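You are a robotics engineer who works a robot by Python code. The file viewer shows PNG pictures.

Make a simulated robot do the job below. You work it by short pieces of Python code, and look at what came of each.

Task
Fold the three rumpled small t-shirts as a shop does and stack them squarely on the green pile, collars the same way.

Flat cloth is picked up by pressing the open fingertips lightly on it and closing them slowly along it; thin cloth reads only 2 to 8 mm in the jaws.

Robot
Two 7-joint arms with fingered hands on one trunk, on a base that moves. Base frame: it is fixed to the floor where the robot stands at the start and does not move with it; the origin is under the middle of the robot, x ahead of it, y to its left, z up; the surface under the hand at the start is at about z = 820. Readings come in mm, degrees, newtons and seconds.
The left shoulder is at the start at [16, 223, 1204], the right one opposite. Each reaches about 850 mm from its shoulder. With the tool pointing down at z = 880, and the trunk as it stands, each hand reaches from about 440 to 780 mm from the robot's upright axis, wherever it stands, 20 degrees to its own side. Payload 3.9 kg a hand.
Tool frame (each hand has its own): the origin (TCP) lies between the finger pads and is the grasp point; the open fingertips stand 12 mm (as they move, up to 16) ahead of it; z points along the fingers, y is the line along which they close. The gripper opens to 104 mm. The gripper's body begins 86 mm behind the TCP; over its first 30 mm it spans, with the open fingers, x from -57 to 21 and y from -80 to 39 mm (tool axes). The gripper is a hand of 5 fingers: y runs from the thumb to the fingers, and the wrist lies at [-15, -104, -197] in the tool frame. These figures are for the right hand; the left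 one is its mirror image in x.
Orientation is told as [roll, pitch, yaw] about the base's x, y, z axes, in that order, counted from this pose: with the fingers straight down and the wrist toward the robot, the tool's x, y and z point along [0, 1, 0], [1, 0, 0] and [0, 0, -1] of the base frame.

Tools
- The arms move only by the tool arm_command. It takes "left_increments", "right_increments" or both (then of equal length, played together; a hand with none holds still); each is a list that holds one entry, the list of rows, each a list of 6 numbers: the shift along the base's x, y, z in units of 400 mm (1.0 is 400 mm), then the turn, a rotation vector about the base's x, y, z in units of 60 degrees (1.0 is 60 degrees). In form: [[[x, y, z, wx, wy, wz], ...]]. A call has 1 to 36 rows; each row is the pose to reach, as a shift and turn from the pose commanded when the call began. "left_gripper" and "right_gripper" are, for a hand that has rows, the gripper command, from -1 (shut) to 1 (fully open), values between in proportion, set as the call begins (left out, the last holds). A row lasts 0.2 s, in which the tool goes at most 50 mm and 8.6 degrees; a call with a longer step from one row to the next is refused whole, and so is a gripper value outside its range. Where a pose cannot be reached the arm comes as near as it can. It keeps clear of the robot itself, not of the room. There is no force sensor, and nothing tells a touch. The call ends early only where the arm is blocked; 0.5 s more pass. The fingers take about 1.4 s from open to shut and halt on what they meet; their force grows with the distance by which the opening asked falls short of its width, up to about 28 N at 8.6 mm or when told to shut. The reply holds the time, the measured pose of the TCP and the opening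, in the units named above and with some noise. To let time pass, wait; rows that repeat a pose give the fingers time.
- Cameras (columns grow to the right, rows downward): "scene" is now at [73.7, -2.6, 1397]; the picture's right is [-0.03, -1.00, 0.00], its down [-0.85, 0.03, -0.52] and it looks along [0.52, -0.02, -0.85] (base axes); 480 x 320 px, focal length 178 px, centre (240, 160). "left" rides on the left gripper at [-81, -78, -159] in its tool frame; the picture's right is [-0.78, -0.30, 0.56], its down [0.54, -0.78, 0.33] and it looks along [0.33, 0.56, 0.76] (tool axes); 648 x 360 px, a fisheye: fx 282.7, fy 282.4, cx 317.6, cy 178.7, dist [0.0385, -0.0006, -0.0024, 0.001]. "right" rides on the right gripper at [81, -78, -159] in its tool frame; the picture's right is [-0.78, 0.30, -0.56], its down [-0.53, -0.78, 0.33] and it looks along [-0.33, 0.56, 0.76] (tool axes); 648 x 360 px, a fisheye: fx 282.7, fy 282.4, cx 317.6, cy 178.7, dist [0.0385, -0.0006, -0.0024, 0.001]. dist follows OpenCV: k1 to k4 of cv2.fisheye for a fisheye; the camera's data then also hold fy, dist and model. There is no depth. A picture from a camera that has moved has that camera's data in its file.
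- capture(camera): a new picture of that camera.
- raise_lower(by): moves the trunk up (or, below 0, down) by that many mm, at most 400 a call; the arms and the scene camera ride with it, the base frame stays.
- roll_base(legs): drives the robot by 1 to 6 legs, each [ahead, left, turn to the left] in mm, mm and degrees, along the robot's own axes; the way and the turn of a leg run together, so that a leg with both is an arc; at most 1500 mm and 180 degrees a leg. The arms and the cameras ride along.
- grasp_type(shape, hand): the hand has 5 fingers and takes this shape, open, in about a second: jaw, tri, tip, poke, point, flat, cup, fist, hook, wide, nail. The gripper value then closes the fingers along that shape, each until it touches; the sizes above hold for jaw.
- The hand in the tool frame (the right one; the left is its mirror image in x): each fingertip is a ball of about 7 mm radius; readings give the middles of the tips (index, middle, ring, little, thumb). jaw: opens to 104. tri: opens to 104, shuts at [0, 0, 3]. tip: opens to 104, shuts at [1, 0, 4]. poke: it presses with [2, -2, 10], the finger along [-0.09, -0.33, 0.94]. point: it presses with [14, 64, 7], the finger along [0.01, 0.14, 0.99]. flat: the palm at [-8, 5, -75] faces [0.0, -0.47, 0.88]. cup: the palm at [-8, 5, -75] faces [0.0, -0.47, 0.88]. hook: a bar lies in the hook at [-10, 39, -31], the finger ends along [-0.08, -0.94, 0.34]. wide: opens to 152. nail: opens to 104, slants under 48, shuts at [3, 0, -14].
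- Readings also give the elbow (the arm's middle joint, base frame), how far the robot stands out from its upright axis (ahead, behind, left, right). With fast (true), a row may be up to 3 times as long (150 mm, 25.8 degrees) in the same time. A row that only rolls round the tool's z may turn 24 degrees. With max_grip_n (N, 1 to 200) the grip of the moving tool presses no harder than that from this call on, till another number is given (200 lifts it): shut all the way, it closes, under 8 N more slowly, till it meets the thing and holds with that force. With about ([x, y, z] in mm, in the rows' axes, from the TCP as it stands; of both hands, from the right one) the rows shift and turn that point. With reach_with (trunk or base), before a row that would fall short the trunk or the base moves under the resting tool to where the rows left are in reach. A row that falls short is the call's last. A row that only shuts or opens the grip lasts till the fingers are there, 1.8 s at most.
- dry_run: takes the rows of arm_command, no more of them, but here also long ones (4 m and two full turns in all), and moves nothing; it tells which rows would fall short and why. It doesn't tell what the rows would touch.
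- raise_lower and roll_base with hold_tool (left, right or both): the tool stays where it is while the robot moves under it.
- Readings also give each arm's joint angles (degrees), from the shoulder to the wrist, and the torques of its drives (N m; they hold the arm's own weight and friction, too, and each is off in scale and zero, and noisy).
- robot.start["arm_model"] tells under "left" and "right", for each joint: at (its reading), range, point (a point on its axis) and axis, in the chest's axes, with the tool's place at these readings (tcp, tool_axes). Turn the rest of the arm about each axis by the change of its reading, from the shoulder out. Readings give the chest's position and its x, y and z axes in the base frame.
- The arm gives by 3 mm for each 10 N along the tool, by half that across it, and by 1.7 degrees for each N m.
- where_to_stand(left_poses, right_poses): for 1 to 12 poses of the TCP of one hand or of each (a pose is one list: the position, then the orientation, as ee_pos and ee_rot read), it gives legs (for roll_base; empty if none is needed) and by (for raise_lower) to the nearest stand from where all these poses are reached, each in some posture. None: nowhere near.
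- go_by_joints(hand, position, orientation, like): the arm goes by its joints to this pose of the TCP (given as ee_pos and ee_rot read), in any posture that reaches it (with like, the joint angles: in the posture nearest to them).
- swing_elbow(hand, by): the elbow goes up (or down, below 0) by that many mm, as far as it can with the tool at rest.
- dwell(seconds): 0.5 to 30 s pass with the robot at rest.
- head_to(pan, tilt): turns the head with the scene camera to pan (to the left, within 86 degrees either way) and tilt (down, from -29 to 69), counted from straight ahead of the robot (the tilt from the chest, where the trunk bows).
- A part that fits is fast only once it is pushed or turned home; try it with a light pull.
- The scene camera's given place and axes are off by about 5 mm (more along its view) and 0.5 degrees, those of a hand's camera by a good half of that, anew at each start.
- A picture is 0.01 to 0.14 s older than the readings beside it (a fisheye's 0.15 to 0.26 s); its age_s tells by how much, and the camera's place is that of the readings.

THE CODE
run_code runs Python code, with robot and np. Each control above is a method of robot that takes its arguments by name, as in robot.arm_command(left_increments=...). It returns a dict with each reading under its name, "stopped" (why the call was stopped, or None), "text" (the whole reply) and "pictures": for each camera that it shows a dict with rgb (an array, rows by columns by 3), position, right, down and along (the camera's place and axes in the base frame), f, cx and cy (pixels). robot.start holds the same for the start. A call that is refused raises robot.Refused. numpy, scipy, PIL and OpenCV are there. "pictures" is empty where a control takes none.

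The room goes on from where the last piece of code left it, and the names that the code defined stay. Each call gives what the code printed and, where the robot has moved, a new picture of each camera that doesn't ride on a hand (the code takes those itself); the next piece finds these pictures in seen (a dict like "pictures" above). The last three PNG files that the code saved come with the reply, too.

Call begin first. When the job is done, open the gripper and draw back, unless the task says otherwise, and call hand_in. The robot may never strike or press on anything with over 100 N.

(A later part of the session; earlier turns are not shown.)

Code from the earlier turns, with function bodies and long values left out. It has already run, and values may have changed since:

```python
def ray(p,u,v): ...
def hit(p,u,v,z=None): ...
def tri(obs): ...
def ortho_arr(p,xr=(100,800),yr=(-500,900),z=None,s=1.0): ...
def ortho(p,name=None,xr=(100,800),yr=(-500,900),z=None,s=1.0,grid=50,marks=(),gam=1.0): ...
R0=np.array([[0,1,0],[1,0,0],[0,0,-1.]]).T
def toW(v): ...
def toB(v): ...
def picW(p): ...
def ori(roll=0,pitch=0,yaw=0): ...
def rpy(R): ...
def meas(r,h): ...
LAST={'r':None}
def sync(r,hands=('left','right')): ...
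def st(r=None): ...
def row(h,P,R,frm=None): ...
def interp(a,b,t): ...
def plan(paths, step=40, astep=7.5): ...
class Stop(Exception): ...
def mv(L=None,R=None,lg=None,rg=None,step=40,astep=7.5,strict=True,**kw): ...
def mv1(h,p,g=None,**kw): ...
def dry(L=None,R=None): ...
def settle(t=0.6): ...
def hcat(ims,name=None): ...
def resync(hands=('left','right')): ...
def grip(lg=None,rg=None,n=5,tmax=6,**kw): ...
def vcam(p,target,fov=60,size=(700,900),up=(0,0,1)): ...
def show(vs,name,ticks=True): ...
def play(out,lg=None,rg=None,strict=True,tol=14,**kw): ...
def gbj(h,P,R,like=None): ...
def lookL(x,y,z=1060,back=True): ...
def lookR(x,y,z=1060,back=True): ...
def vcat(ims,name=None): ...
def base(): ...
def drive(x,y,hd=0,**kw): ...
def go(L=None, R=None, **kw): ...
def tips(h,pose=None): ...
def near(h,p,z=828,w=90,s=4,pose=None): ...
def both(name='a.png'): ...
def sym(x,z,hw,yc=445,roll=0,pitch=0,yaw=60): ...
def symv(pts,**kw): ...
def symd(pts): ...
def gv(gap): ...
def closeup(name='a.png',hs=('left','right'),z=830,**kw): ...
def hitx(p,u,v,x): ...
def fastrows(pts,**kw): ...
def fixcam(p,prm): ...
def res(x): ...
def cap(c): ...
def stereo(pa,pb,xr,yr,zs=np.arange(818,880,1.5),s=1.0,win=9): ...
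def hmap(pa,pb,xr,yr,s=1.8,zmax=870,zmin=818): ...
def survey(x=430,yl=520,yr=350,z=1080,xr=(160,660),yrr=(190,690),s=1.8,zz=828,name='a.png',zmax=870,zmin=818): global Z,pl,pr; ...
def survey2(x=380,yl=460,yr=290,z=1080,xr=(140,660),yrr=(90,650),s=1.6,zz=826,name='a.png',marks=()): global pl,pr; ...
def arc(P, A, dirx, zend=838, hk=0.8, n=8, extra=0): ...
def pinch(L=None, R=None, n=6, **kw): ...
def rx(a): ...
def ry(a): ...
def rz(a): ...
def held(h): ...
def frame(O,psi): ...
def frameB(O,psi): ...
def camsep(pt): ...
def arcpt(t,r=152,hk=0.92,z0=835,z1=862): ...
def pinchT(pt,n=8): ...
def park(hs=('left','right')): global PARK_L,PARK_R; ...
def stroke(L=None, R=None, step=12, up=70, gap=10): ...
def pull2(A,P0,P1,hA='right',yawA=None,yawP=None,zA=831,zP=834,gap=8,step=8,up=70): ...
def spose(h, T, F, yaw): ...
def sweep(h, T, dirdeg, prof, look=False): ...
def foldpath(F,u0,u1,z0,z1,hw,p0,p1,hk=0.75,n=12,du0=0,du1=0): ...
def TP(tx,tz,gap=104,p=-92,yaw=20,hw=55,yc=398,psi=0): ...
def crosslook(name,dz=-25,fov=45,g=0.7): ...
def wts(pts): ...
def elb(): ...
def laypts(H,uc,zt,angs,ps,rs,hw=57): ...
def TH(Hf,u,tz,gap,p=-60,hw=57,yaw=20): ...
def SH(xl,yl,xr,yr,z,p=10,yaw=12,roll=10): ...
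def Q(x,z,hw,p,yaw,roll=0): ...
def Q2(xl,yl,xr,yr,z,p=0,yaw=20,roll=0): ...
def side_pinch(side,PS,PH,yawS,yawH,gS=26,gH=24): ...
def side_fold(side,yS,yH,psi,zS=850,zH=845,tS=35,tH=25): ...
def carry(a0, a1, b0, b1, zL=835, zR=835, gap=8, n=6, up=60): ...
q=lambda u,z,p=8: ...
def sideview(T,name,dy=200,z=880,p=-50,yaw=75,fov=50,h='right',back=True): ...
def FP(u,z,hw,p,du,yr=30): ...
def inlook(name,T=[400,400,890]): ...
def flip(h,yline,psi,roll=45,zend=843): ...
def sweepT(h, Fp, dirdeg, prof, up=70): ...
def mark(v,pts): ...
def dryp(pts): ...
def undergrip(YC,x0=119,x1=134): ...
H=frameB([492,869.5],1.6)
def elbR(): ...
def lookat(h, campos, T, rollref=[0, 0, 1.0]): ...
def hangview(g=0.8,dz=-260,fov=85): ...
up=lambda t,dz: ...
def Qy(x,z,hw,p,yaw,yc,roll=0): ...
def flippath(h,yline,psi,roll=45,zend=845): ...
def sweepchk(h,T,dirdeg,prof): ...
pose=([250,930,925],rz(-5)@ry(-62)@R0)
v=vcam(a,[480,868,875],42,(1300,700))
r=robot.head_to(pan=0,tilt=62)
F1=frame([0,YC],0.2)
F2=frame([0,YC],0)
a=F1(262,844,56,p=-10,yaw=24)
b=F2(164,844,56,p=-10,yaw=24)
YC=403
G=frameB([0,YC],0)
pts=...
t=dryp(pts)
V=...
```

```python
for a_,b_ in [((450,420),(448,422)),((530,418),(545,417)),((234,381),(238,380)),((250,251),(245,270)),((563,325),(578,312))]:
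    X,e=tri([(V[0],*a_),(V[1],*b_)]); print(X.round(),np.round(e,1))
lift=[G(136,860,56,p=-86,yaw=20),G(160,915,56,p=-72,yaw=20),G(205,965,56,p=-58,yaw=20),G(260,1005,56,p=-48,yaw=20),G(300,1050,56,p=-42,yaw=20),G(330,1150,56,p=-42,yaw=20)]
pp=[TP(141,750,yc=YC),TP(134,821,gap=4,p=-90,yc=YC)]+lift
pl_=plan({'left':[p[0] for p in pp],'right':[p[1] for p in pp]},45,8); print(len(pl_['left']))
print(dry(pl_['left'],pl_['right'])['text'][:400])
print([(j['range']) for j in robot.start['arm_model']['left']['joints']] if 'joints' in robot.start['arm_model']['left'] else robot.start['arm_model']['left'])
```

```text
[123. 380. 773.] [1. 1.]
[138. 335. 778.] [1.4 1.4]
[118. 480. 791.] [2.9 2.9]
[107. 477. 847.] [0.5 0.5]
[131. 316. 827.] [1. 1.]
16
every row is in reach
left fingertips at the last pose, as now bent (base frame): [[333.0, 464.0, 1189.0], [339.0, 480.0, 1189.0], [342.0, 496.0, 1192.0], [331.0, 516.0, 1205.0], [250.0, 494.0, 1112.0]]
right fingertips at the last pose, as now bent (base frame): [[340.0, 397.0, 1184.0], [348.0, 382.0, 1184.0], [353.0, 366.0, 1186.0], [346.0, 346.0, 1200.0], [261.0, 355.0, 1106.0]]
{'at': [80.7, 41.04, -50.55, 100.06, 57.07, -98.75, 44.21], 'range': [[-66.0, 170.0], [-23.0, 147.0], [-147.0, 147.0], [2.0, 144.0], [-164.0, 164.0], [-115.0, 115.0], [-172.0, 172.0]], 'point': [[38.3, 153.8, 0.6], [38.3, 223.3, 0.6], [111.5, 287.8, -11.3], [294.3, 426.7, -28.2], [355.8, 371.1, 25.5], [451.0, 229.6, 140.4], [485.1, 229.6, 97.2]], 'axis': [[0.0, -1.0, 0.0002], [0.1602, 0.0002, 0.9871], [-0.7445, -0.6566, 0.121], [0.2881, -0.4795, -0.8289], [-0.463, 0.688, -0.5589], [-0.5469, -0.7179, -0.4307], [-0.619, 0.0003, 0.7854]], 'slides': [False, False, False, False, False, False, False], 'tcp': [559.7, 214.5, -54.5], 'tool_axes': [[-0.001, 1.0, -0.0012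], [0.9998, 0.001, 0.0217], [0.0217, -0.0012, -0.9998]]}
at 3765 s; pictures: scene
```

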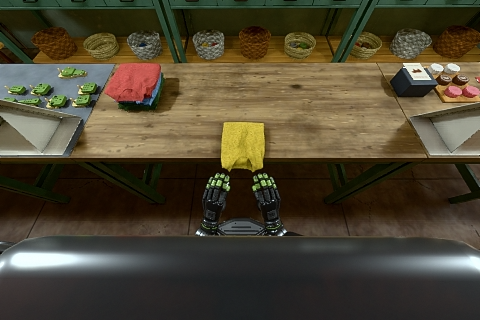

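```python
pts=[TP(70,750,yc=YC,p=-100),TP(100,752,yc=YC,p=-108),TP(139,755,yc=YC,p=-110),TP(139,765,yc=YC,p=-110)]
t=dryp(pts); print(t,camsep(pts[-1]))
if t[0].startswith('every'):
    symv(pts[:2],step=12); go(*pts[1]); symv(pts[2:],step=8); settle(0.5)
    print(np.round(tips('left',meas(LAST['r'],'left'))[[0,4][1]]),np.round(tips('right',meas(LAST['r'],'right'))[4]))
    V=inlook('a.png',T=[140,YC,790]); crosslook('b.png',dz=-45,fov=45)
```

```text
('left hand would fall short: row 3, 4 (row 3: joint 6 at its end (1 is at the shoulder); short by 36.0 mm and 2.0 degrees; the last pose is in reach with the trunk moved by -50.0 mm; with reach_with the robot looks for a place from which the rows are in reach)\nright hand would fall short: row 2, 3, 4 (row 2: joint 6 at its end (1 is at the shoulder); short by 7.0 mm and 3.0 degrees; the last pose is in reach with the trunk moved by -100.0 mm; with reach_with the robot looks for a place from which the rows are in reach)\nleft ', 4) 57
at 3767 s; pictures: scene
```

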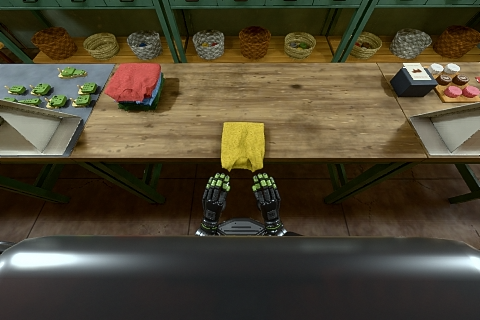

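```python
for pp_ in (-100,-96,-92):
    pts=[TP(70,750,yc=YC,p=-95,yaw=21),TP(100,752,yc=YC,p=pp_,yaw=22),TP(141,752,yc=YC,p=pp_,yaw=22),TP(141,763,yc=YC,p=pp_,yaw=22)]
    t=dryp(pts); print(pp_,t[0][:60],camsep(pts[-1]))
    if t[0].startswith('every'): break
symv(pts[:2],step=12); go(*pts[1]); symv(pts[2:],step=8); settle(0.5)
print(np.round(tips('left',meas(LAST['r'],'left'))[4]),np.round(tips('right',meas(LAST['r'],'right'))[4]))
V=inlook('a.png',T=[140,YC,790]); crosslook('b.png',dz=-45,fov=45)
```

```text
-100 every row is in reach
left  76
[140. 458. 763.] [141. 347. 764.]
at 3778 s; pictures: scene, a.png, b.png
```

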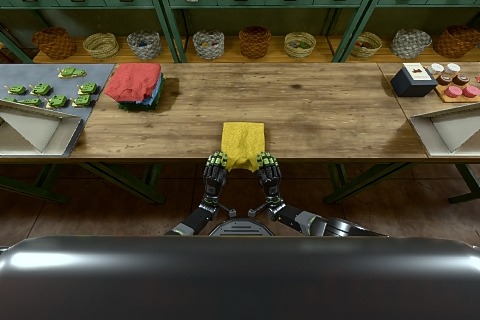

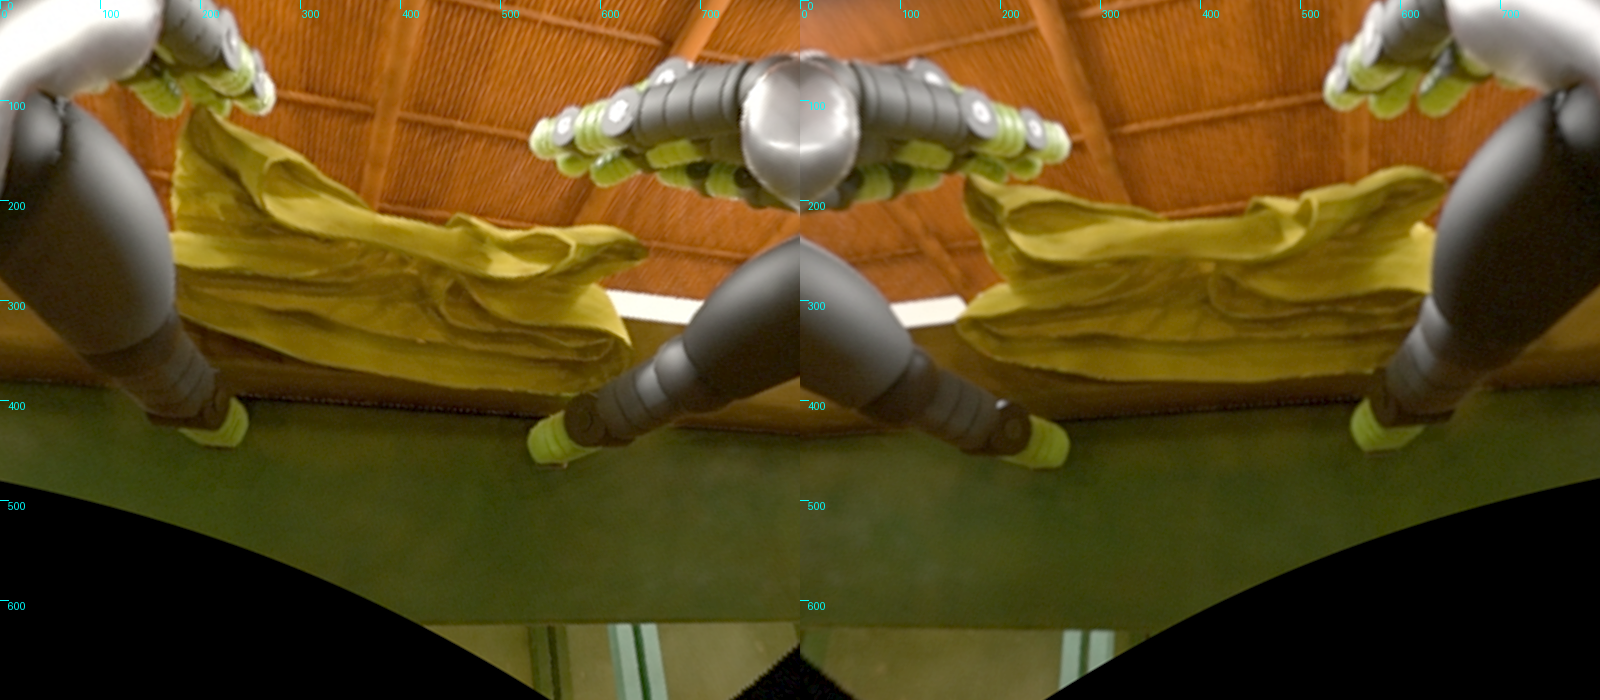

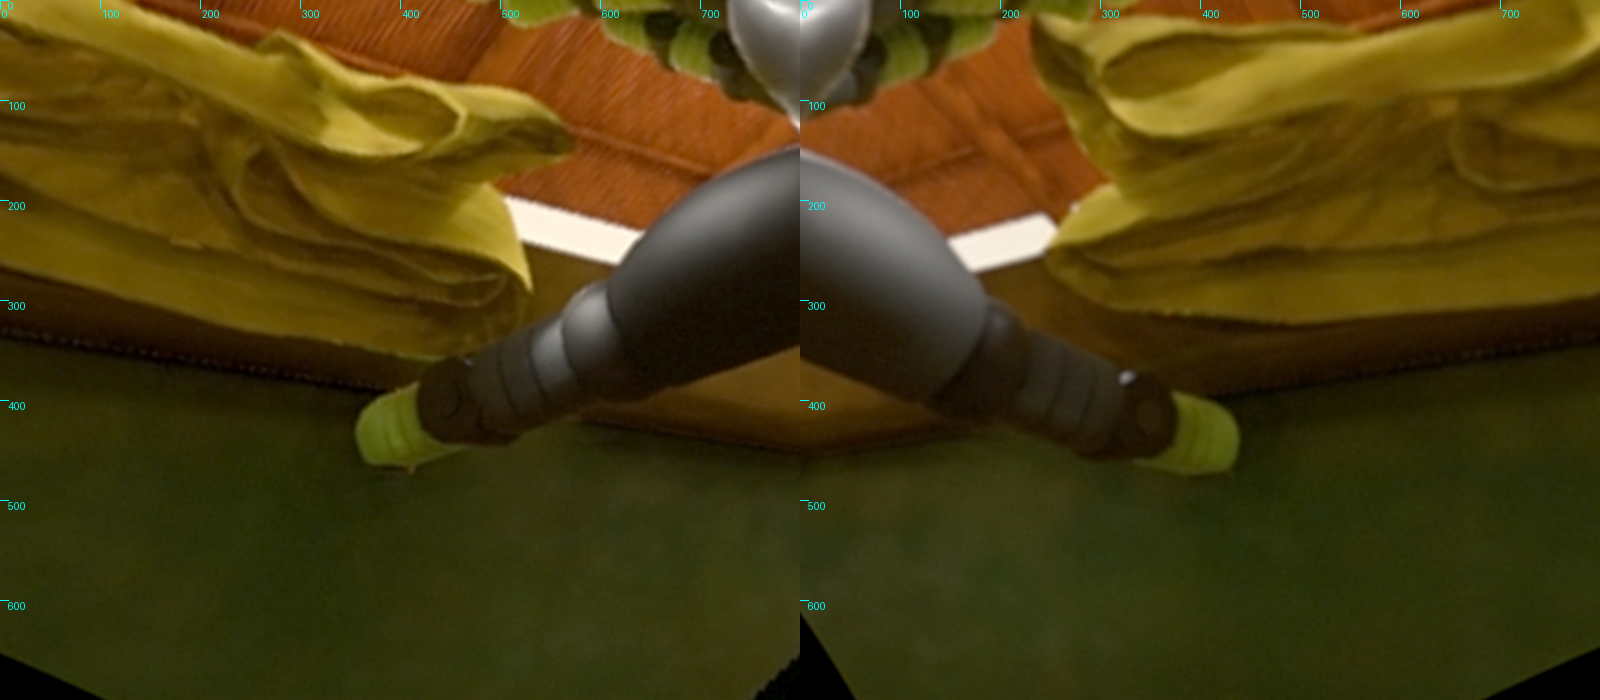

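```python
def TP2(l,r,p,yaw=22,gap=104): return (TP(*l,gap=gap,yc=YC,p=p,yaw=yaw)[0],TP(*r,gap=gap,yc=YC,p=p,yaw=yaw)[1])
symv([TP2((137,772),(137,770),-100),TP2((133,781),(130,778),-100),TP2((127,791),(122,789),-100)],step=5); settle(0.5)
crosslook('b.png',dz=-45,fov=45)
symv([TP2((120,802),(116,801),-98),TP2((117,812),(114,812),-95,yaw=21)],step=5); settle(0.5)
print(np.round(tips('left',meas(LAST['r'],'left'))[4]),np.round(tips('right',meas(LAST['r'],'right'))[4]))
V=inlook('a.png',T=[150,YC,830]); crosslook('c.png',dz=-45,fov=45)
```

```text
[116. 457. 813.] [115. 348. 813.]
at 3789 s; pictures: scene, b.png, a.png, c.png
```

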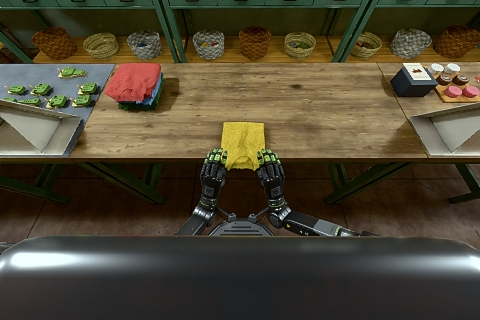

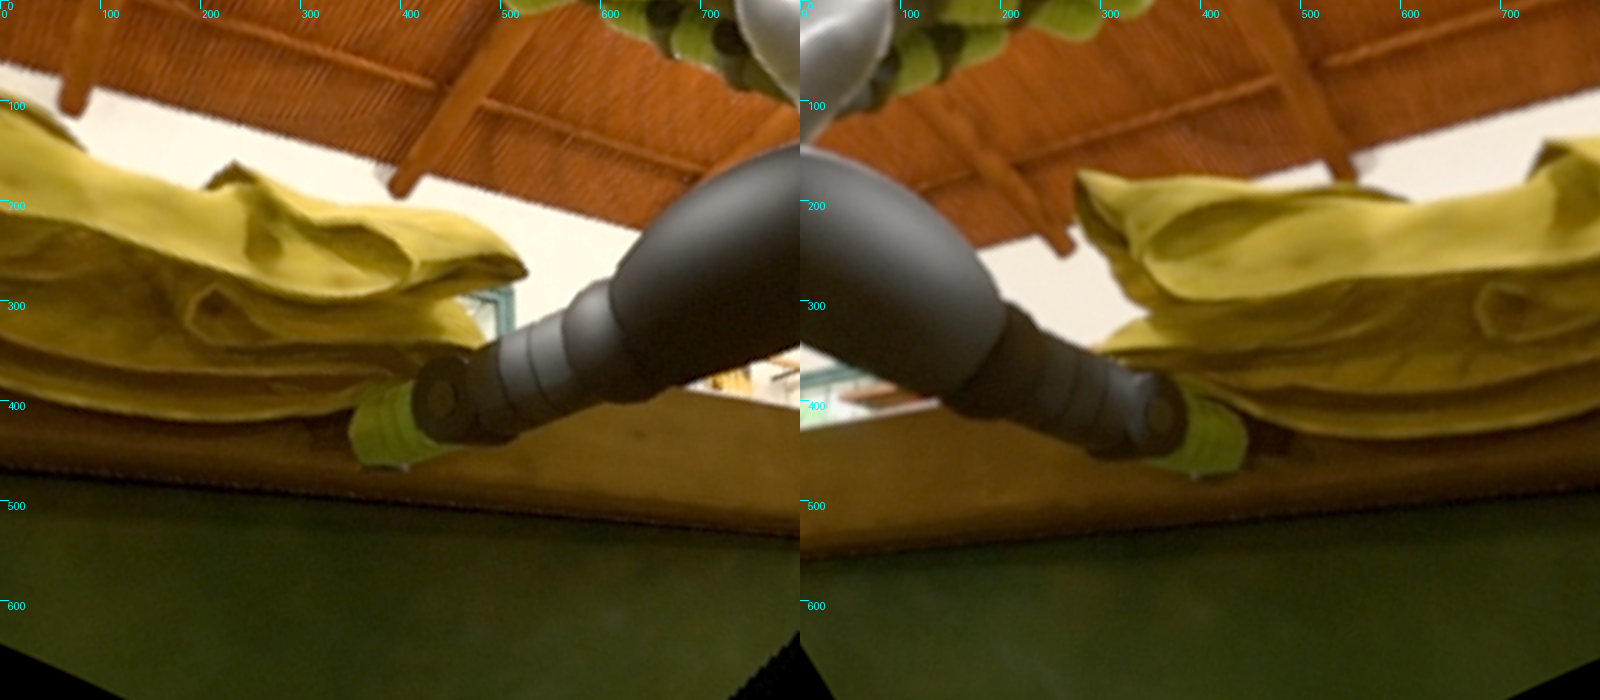

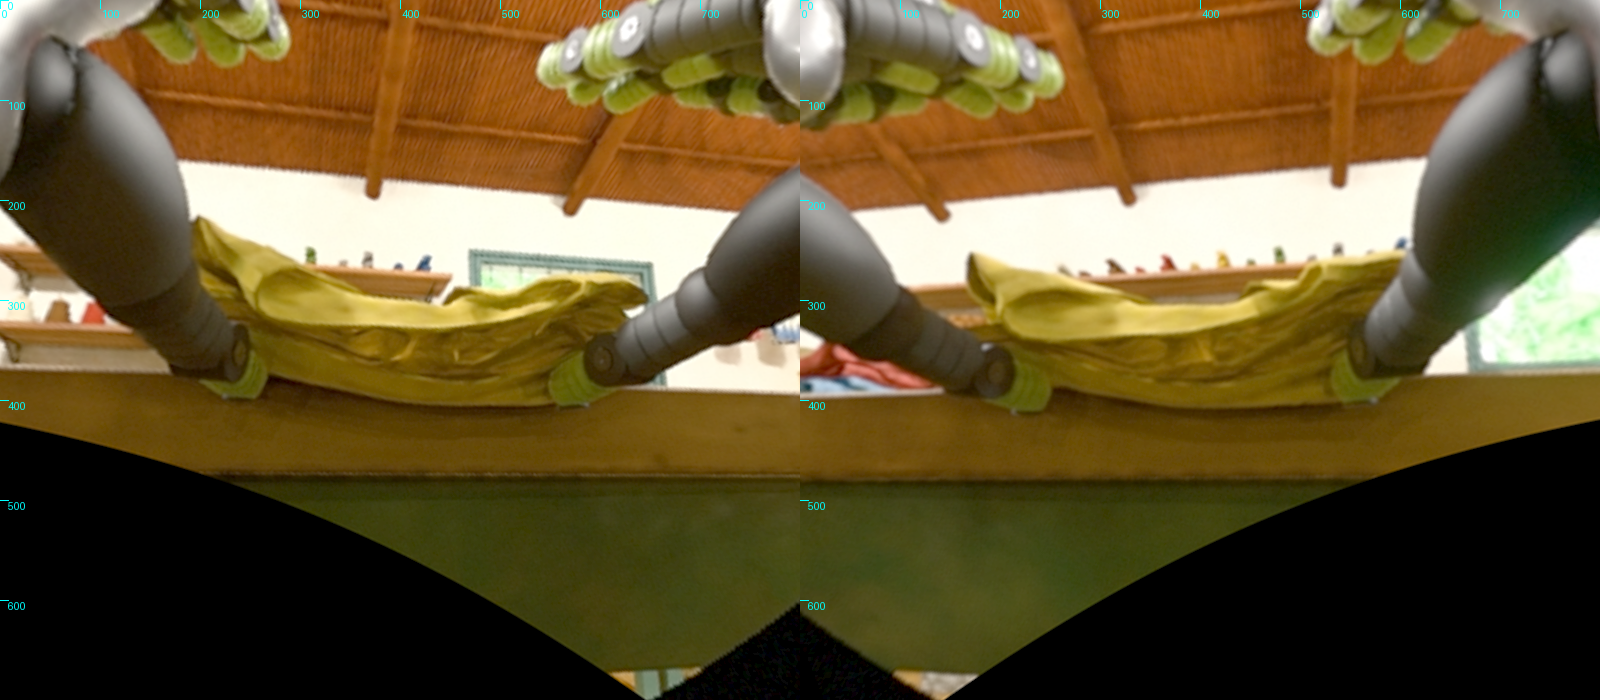

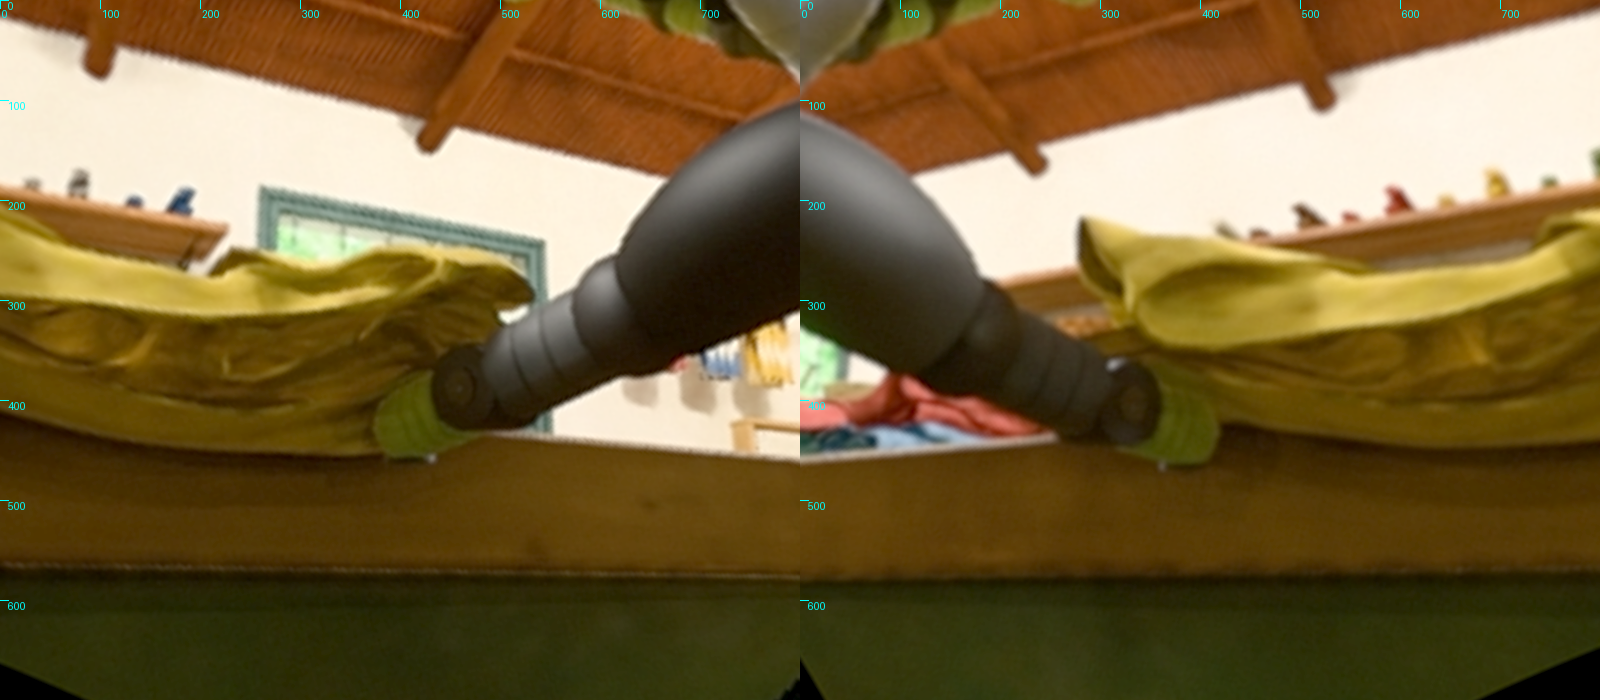

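```python
def edgepts(V,PL,polyR):
    # for each left pixel find the best-matching point along the right polyline
    polyR=np.array(polyR,float); S=np.concatenate([np.linspace(polyR[i],polyR[i+1],40) for i in range(len(polyR)-1)])
    for a_ in PL:
        r=[(sum(tri([(V[0],*a_),(V[1],*b_)])[1]),tuple(b_)) for b_ in S]; e,b_=min(r); print(a_,np.round(b_),tri([(V[0],*a_),(V[1],*b_)])[0].round(),round(e,1))
for x in (110,120,130,140):
    print(x,[ (np.array(V[0]['position'])+ray(V[0],*a_)*((x-V[0]['position'][0])/ray(V[0],*a_)[0])).round()[1:] for a_ in [(270,378),(400,402),(545,404)]],
            [ (np.array(V[1]['position'])+ray(V[1],*a_)*((x-V[1]['position'][0])/ray(V[1],*a_)[0])).round()[1:] for a_ in [(250,388),(400,407),(535,402)]])
symv([TP2((118,795),(116,790),-98),TP2((126,783),(126,778),-100),TP2((137,780),(138,776),-100)],step=5); settle(0.5)
crosslook('b.png',dz=-45,fov=45)
symv([TP2((135,790),(135,787),-100),TP2((130,801),(130,799),-98),TP2((126,811),(126,811),-95,yaw=21)],step=5); settle(0.5)
print(np.round(tips('left',meas(LAST['r'],'left'))[4]),np.round(tips('right',meas(LAST['r'],'right'))[4]))
V=inlook('a.png',T=[150,YC,830]); crosslook('c.png',dz=-45,fov=45)
```

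```text
110 [array([451., 809.]), array([410., 803.]), array([361., 803.])] [array([447., 809.]), array([396., 801.]), array([355., 802.])]
120 [array([451., 811.]), array([408., 804.]), array([357., 805.])] [array([451., 811.]), array([398., 803.]), array([354., 803.])]
130 [array([452., 813.]), array([407., 806.]), array([352., 807.])] [array([456., 813.]), array([400., 804.]), array([353., 805.])]
140 [array([452., 815.]), array([405., 808.]), array([348., 808.])] [array([460., 815.]), array([401., 806.]), array([353., 806.])]
[125. 457. 812.] [124. 348. 811.]
at 3801 s; pictures: scene, b.png, a.png, c.png
```

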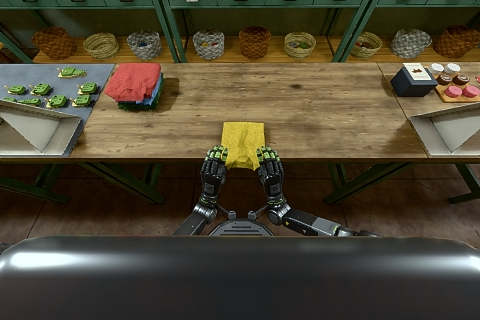

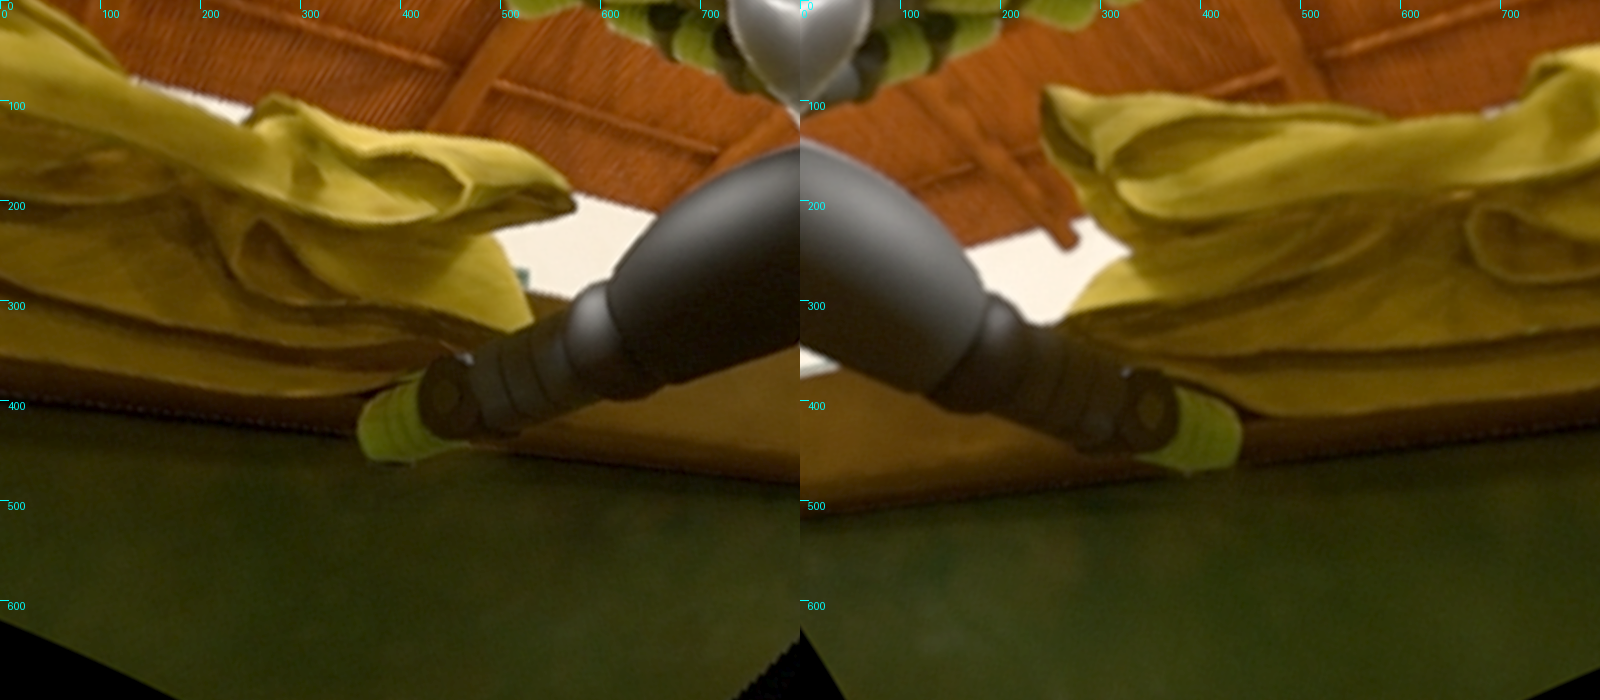

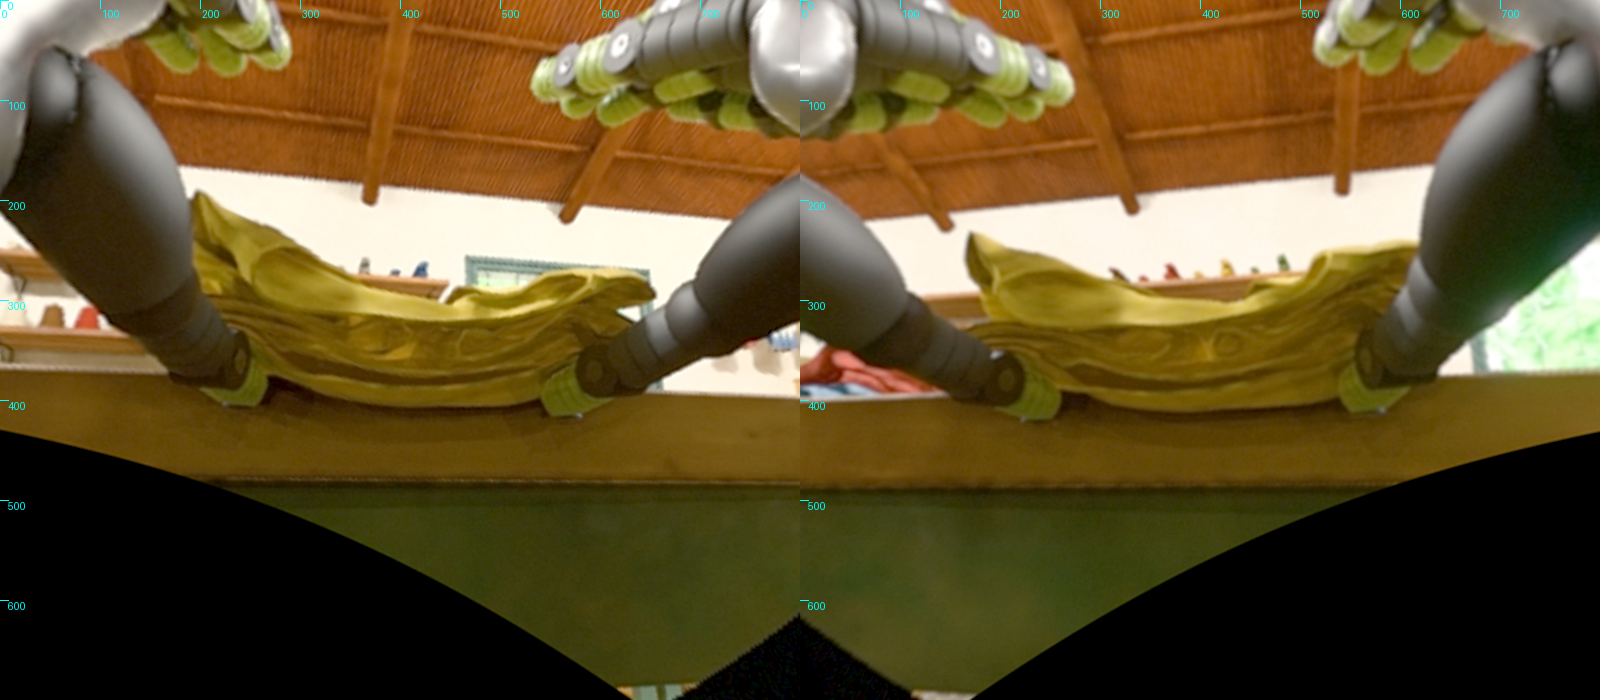

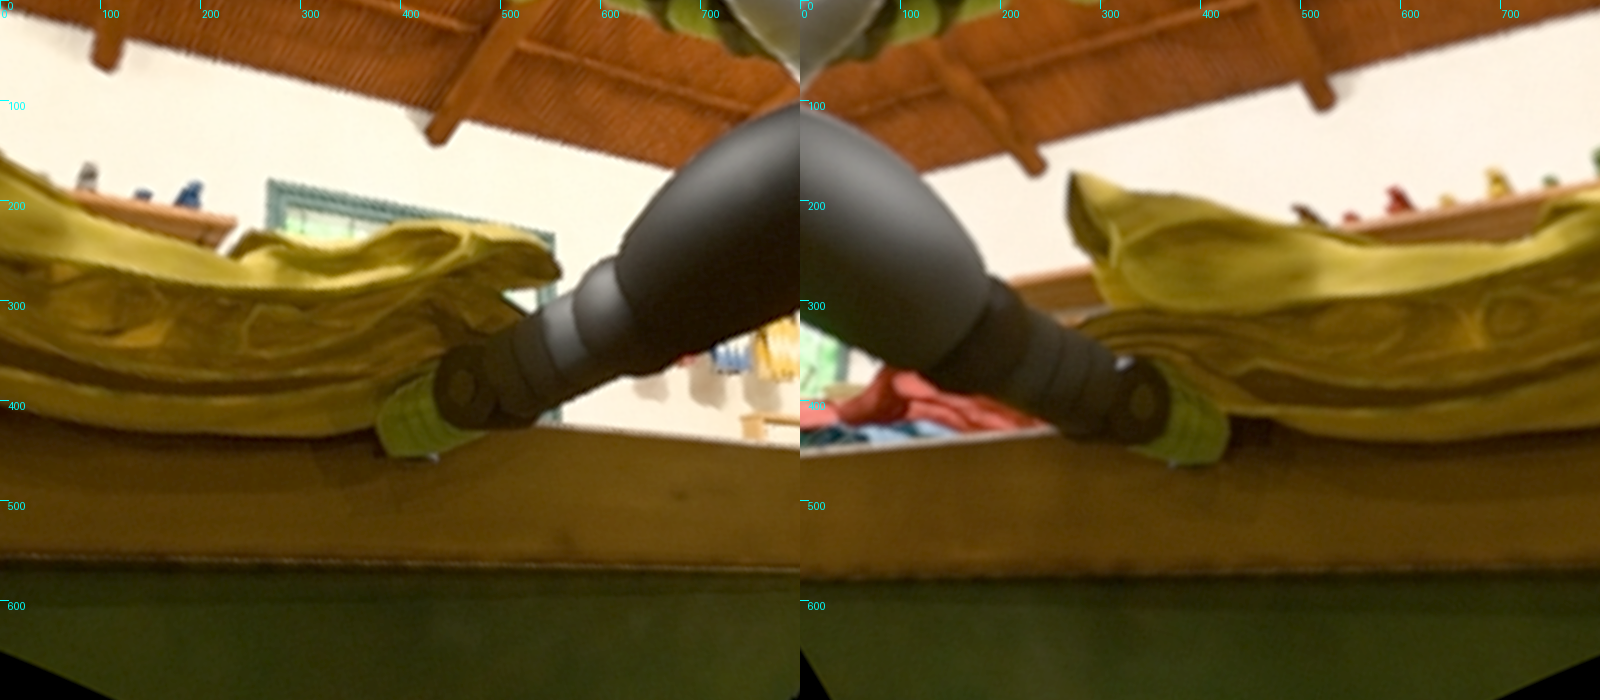

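```python
undergrip(YC,x0=127,x1=135)
V=inlook('a.png',T=[150,YC,830]); crosslook('b.png',dz=0,fov=45)
```

```text
gaps 10.0 13.3 t 3813.8
20.5 19.4
left [132.3 457.  833.3] [-79.4 -89.8  59.3] gap 10.0 err [-0.9 -1.7  2.3] q [-7.7, 5.0, -27.7, 64.3, 7.5, 72.4, -6.4] elb [-256.  646.  921.]
right [132.3 346.8 834.2] [-158.3  -89.7  178.5] gap 13.3 err [-0.8 -0.5  3.2] q [8.1, 20.0, -67.3, 64.2, -133.2, -83.3, 153.6] elb [-177.   87.  939.]
base [-239.  405.] 0.2 chest [-269.  405. 1246.] t 3813.8 stopped None
at 3814 s; pictures: scene, a.png, b.png
```

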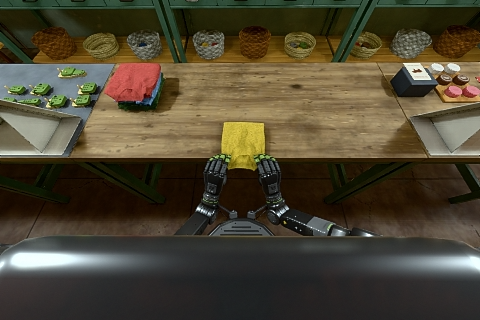

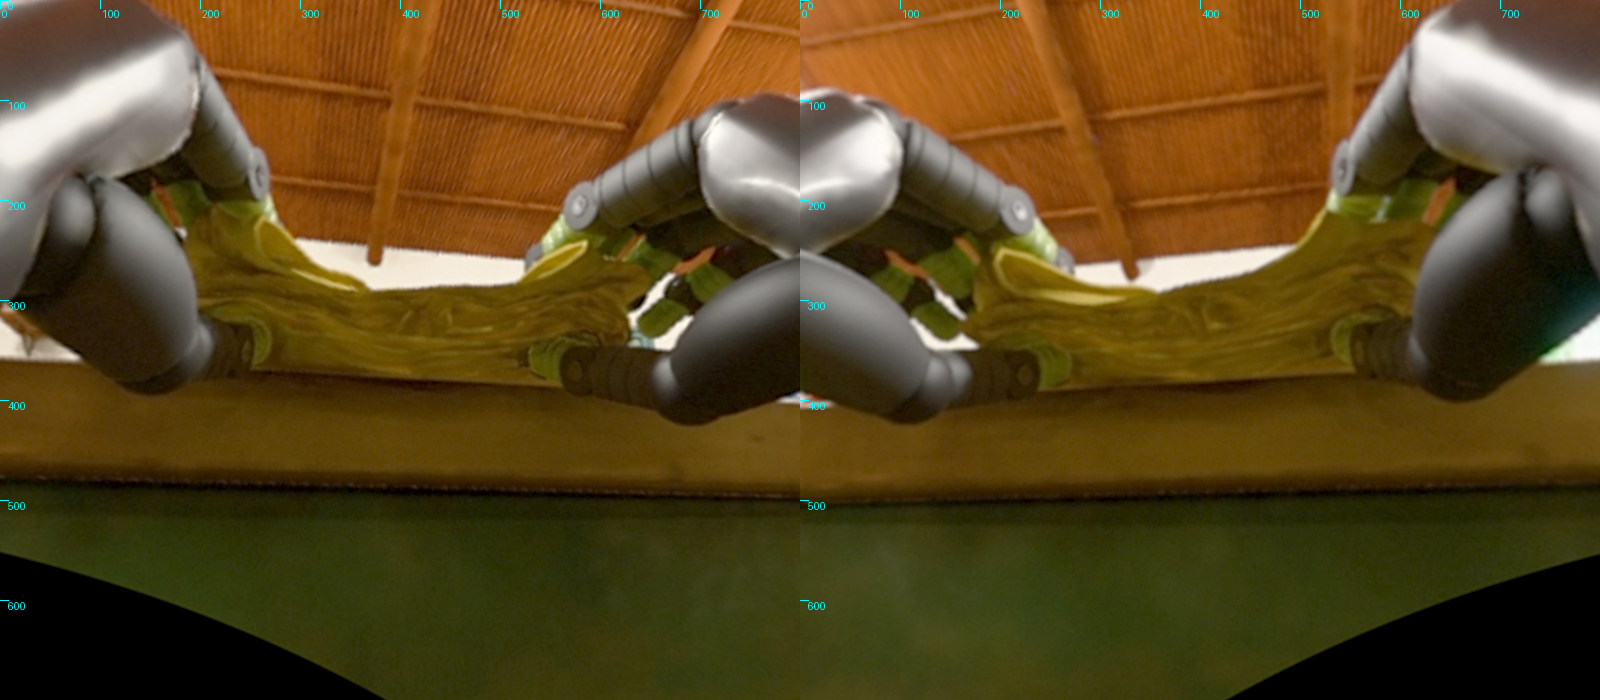

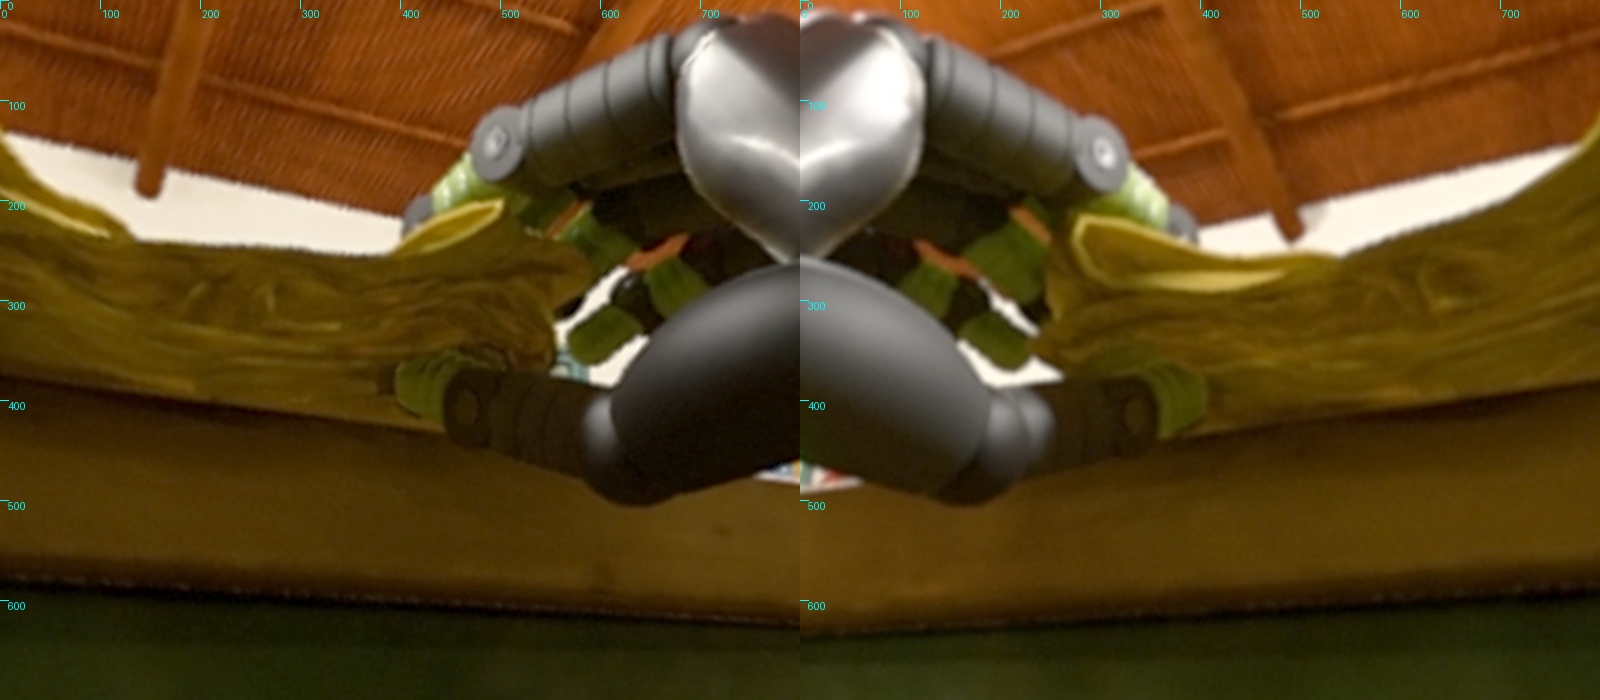

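```python
print(dryp(lift)); symv(lift[:2],step=14); settle(0.6); print(held('left'),held('right')); st()
V=inlook('a.png',T=[200,YC,880]); crosslook('b.png',dz=-10,fov=45)
```

```text
('every row is in reach\nleft ', 12)
21.1 20.5
left [159.  457.9 917.5] [  0.6 -72.  -20.7] gap 10.0 err [-1.  -1.1  2.5] q [-17.9, 9.2, -23.1, 104.0, 11.0, 25.5, -10.7] elb [-312.  673.  931.]
right [158.3 347.  916.3] [  0.3 -72.3  19.8] gap 13.3 err [-1.7 -0.   1.3] q [2.2, 32.8, -56.9, 103.8, -111.7, -48.2, 129.0] elb [-209.   18.  965.]
base [-239.  405.] 0.2 chest [-269.  405. 1246.] t 3818.4 stopped None
at 3819 s; pictures: scene, a.png, b.png
```

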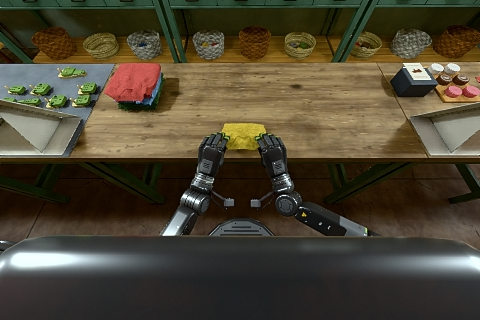

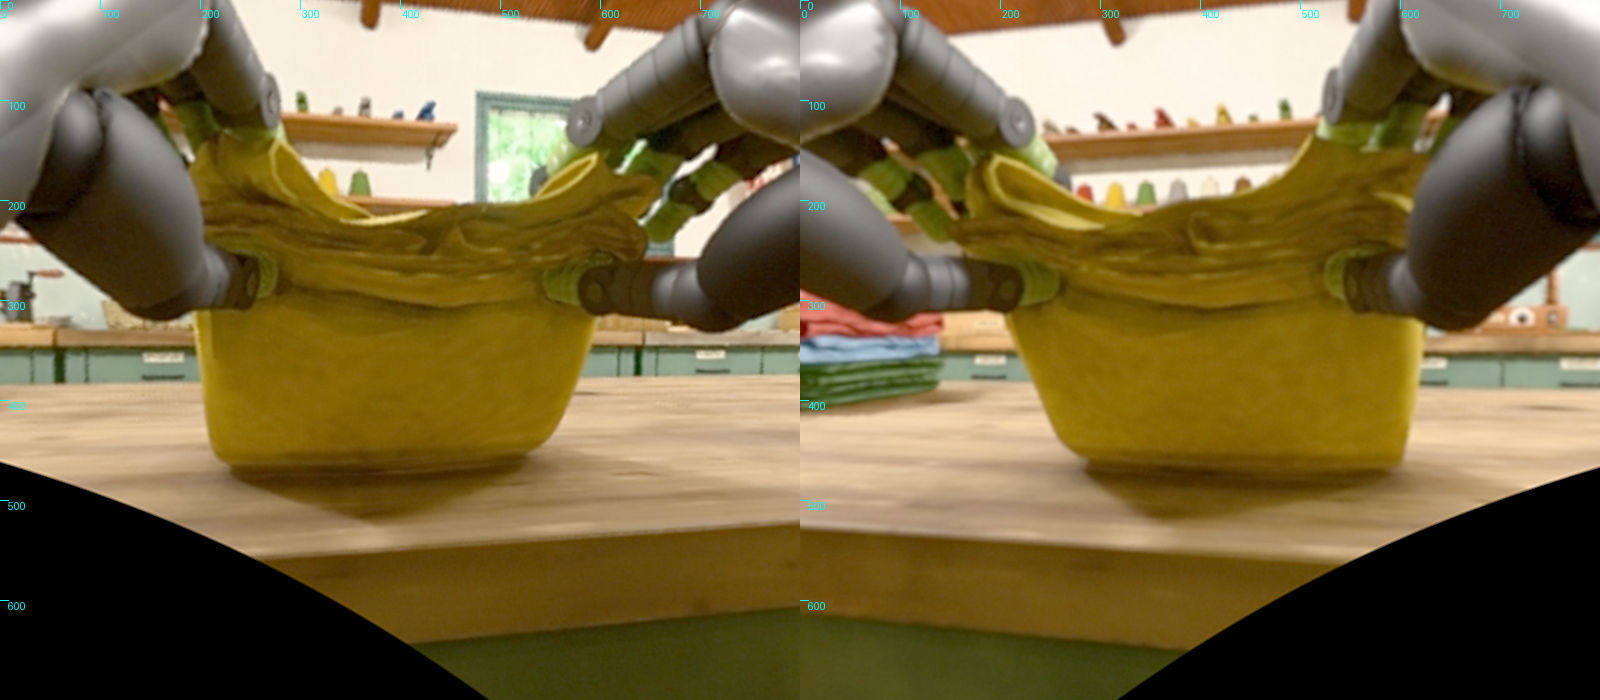

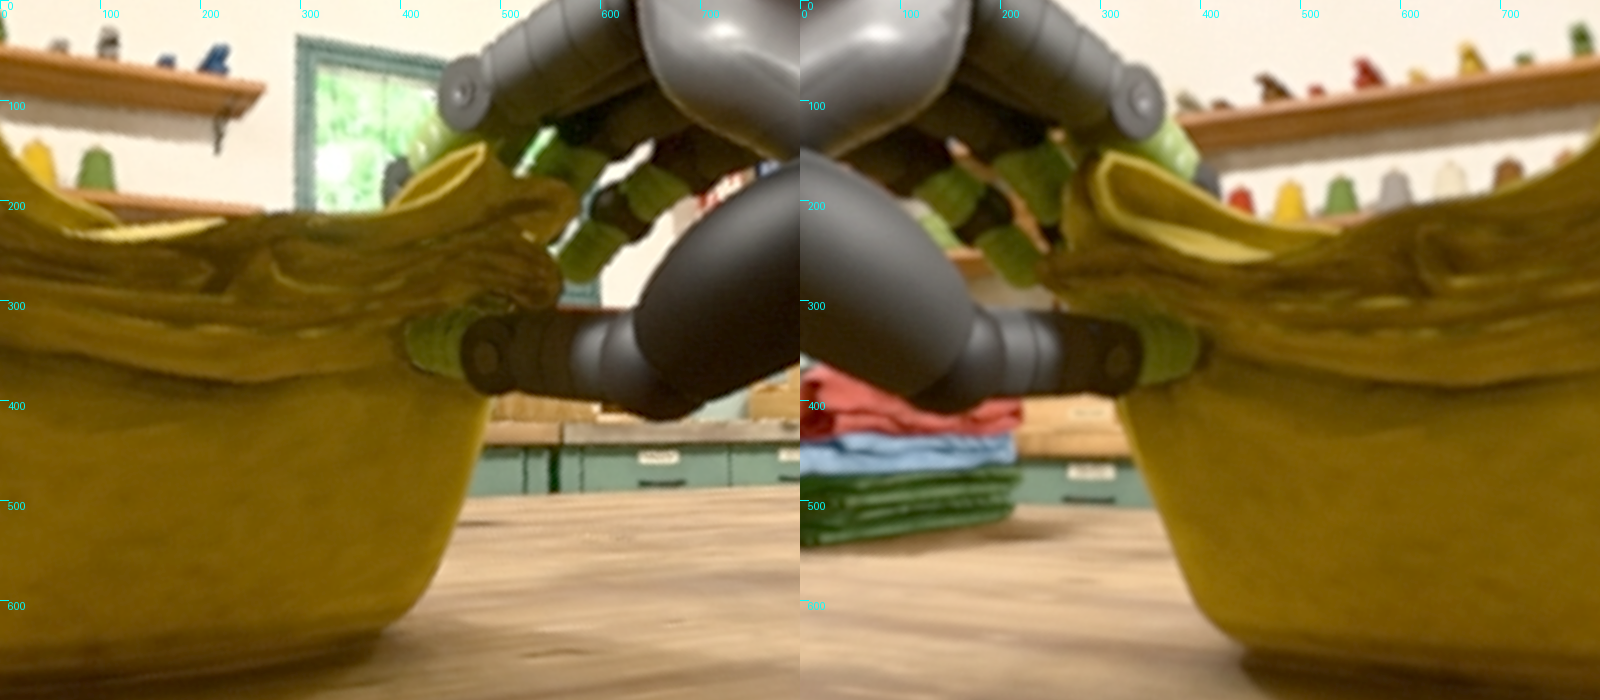

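```python
symv(lift[2:],step=15); settle(1.0); print(held('left'),held('right')); st()
V=inlook('a.png',T=[350,YC,1070])
```

```text
19.7 19.2
left [ 333.   458.9 1150.8] [  0.  -41.6 -20. ] gap 9.9 err [ 3.  -0.1  0.8] q [39.9, 12.5, -26.4, 114.0, 11.0, -65.7, 19.8] elb [  -7.  690. 1010.]
right [ 330.9  346.4 1150.5] [  0.4 -42.   19.8] gap 12.6 err [ 0.9 -0.6  0.5] q [57.0, 33.4, -52.3, 114.4, 13.0, -58.8, 50.7] elb [  11.   12. 1104.]
base [-239.  405.] 0.2 chest [-267.  405. 1246.] t 3825.0 stopped None
at 3825 s; pictures: scene, a.png
```

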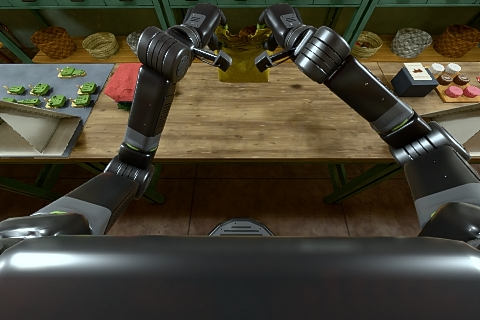

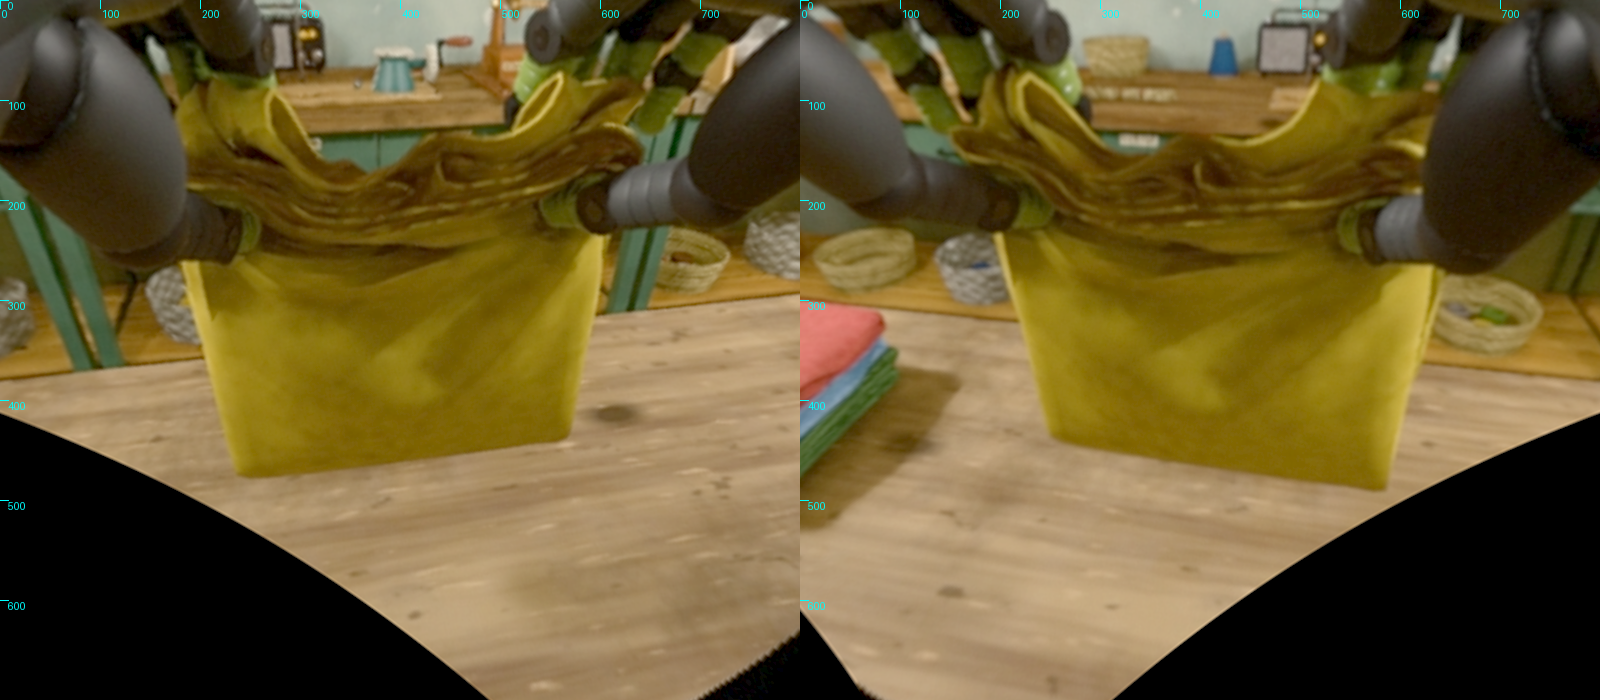

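```python
for a_,b_ in [((240,475),(254,435)),((569,437),(585,488))]:
    print(tri([(V[0],*a_),(V[1],*b_)])[0].round())
r=robot.swing_elbow(hand='left',by=-40); sync(r); print(r['stopped'],elb())
drive(-40,404); drive(-40,560)
r=robot.head_to(pan=40,tilt=50); sync(r); print(elb(),held('left'),held('right'))
for yc in (660,750,815):
    pt=frameB([492,yc],1.0)(45,1150,56.5,p=-40,yaw=20)
    t=dryp([pt]); print(t)
    if not t[0].startswith('every'): break
    symv([pt],step=18); e=elb(); print(yc,e,held('left'),held('right'))
    if e[1]>1000:
        r=robot.swing_elbow(hand='left',by=-60); sync(r); print('swung',elb())
print(dryp([H(72,1150,57,p=-35,yaw=20)]))
settle(0.5); V=inlook('a.png',T=[560,830,990])
```

```text
[ 354.  485. 1000.]
[ 347.  310. 1002.]
None [-33. 601. 988.]
base [-4.090e+01  4.039e+02  2.000e-01]
base [-3.700e+01  5.596e+02  2.000e-01]
[168. 755. 988.] 19.7 19.2
('every row is in reach\nleft ', 3)
660 [164. 877. 999.] 19.7 19.2
('every row is in reach\nleft ', 2)
750 [ 144.  934. 1013.] 19.7 19.2
('every row is in reach\nleft ', 2)
815 [ 125.  968. 1028.] 19.7 19.2
('every row is in reach\nleft ', 2)
at 3838 s; pictures: scene, a.png
```

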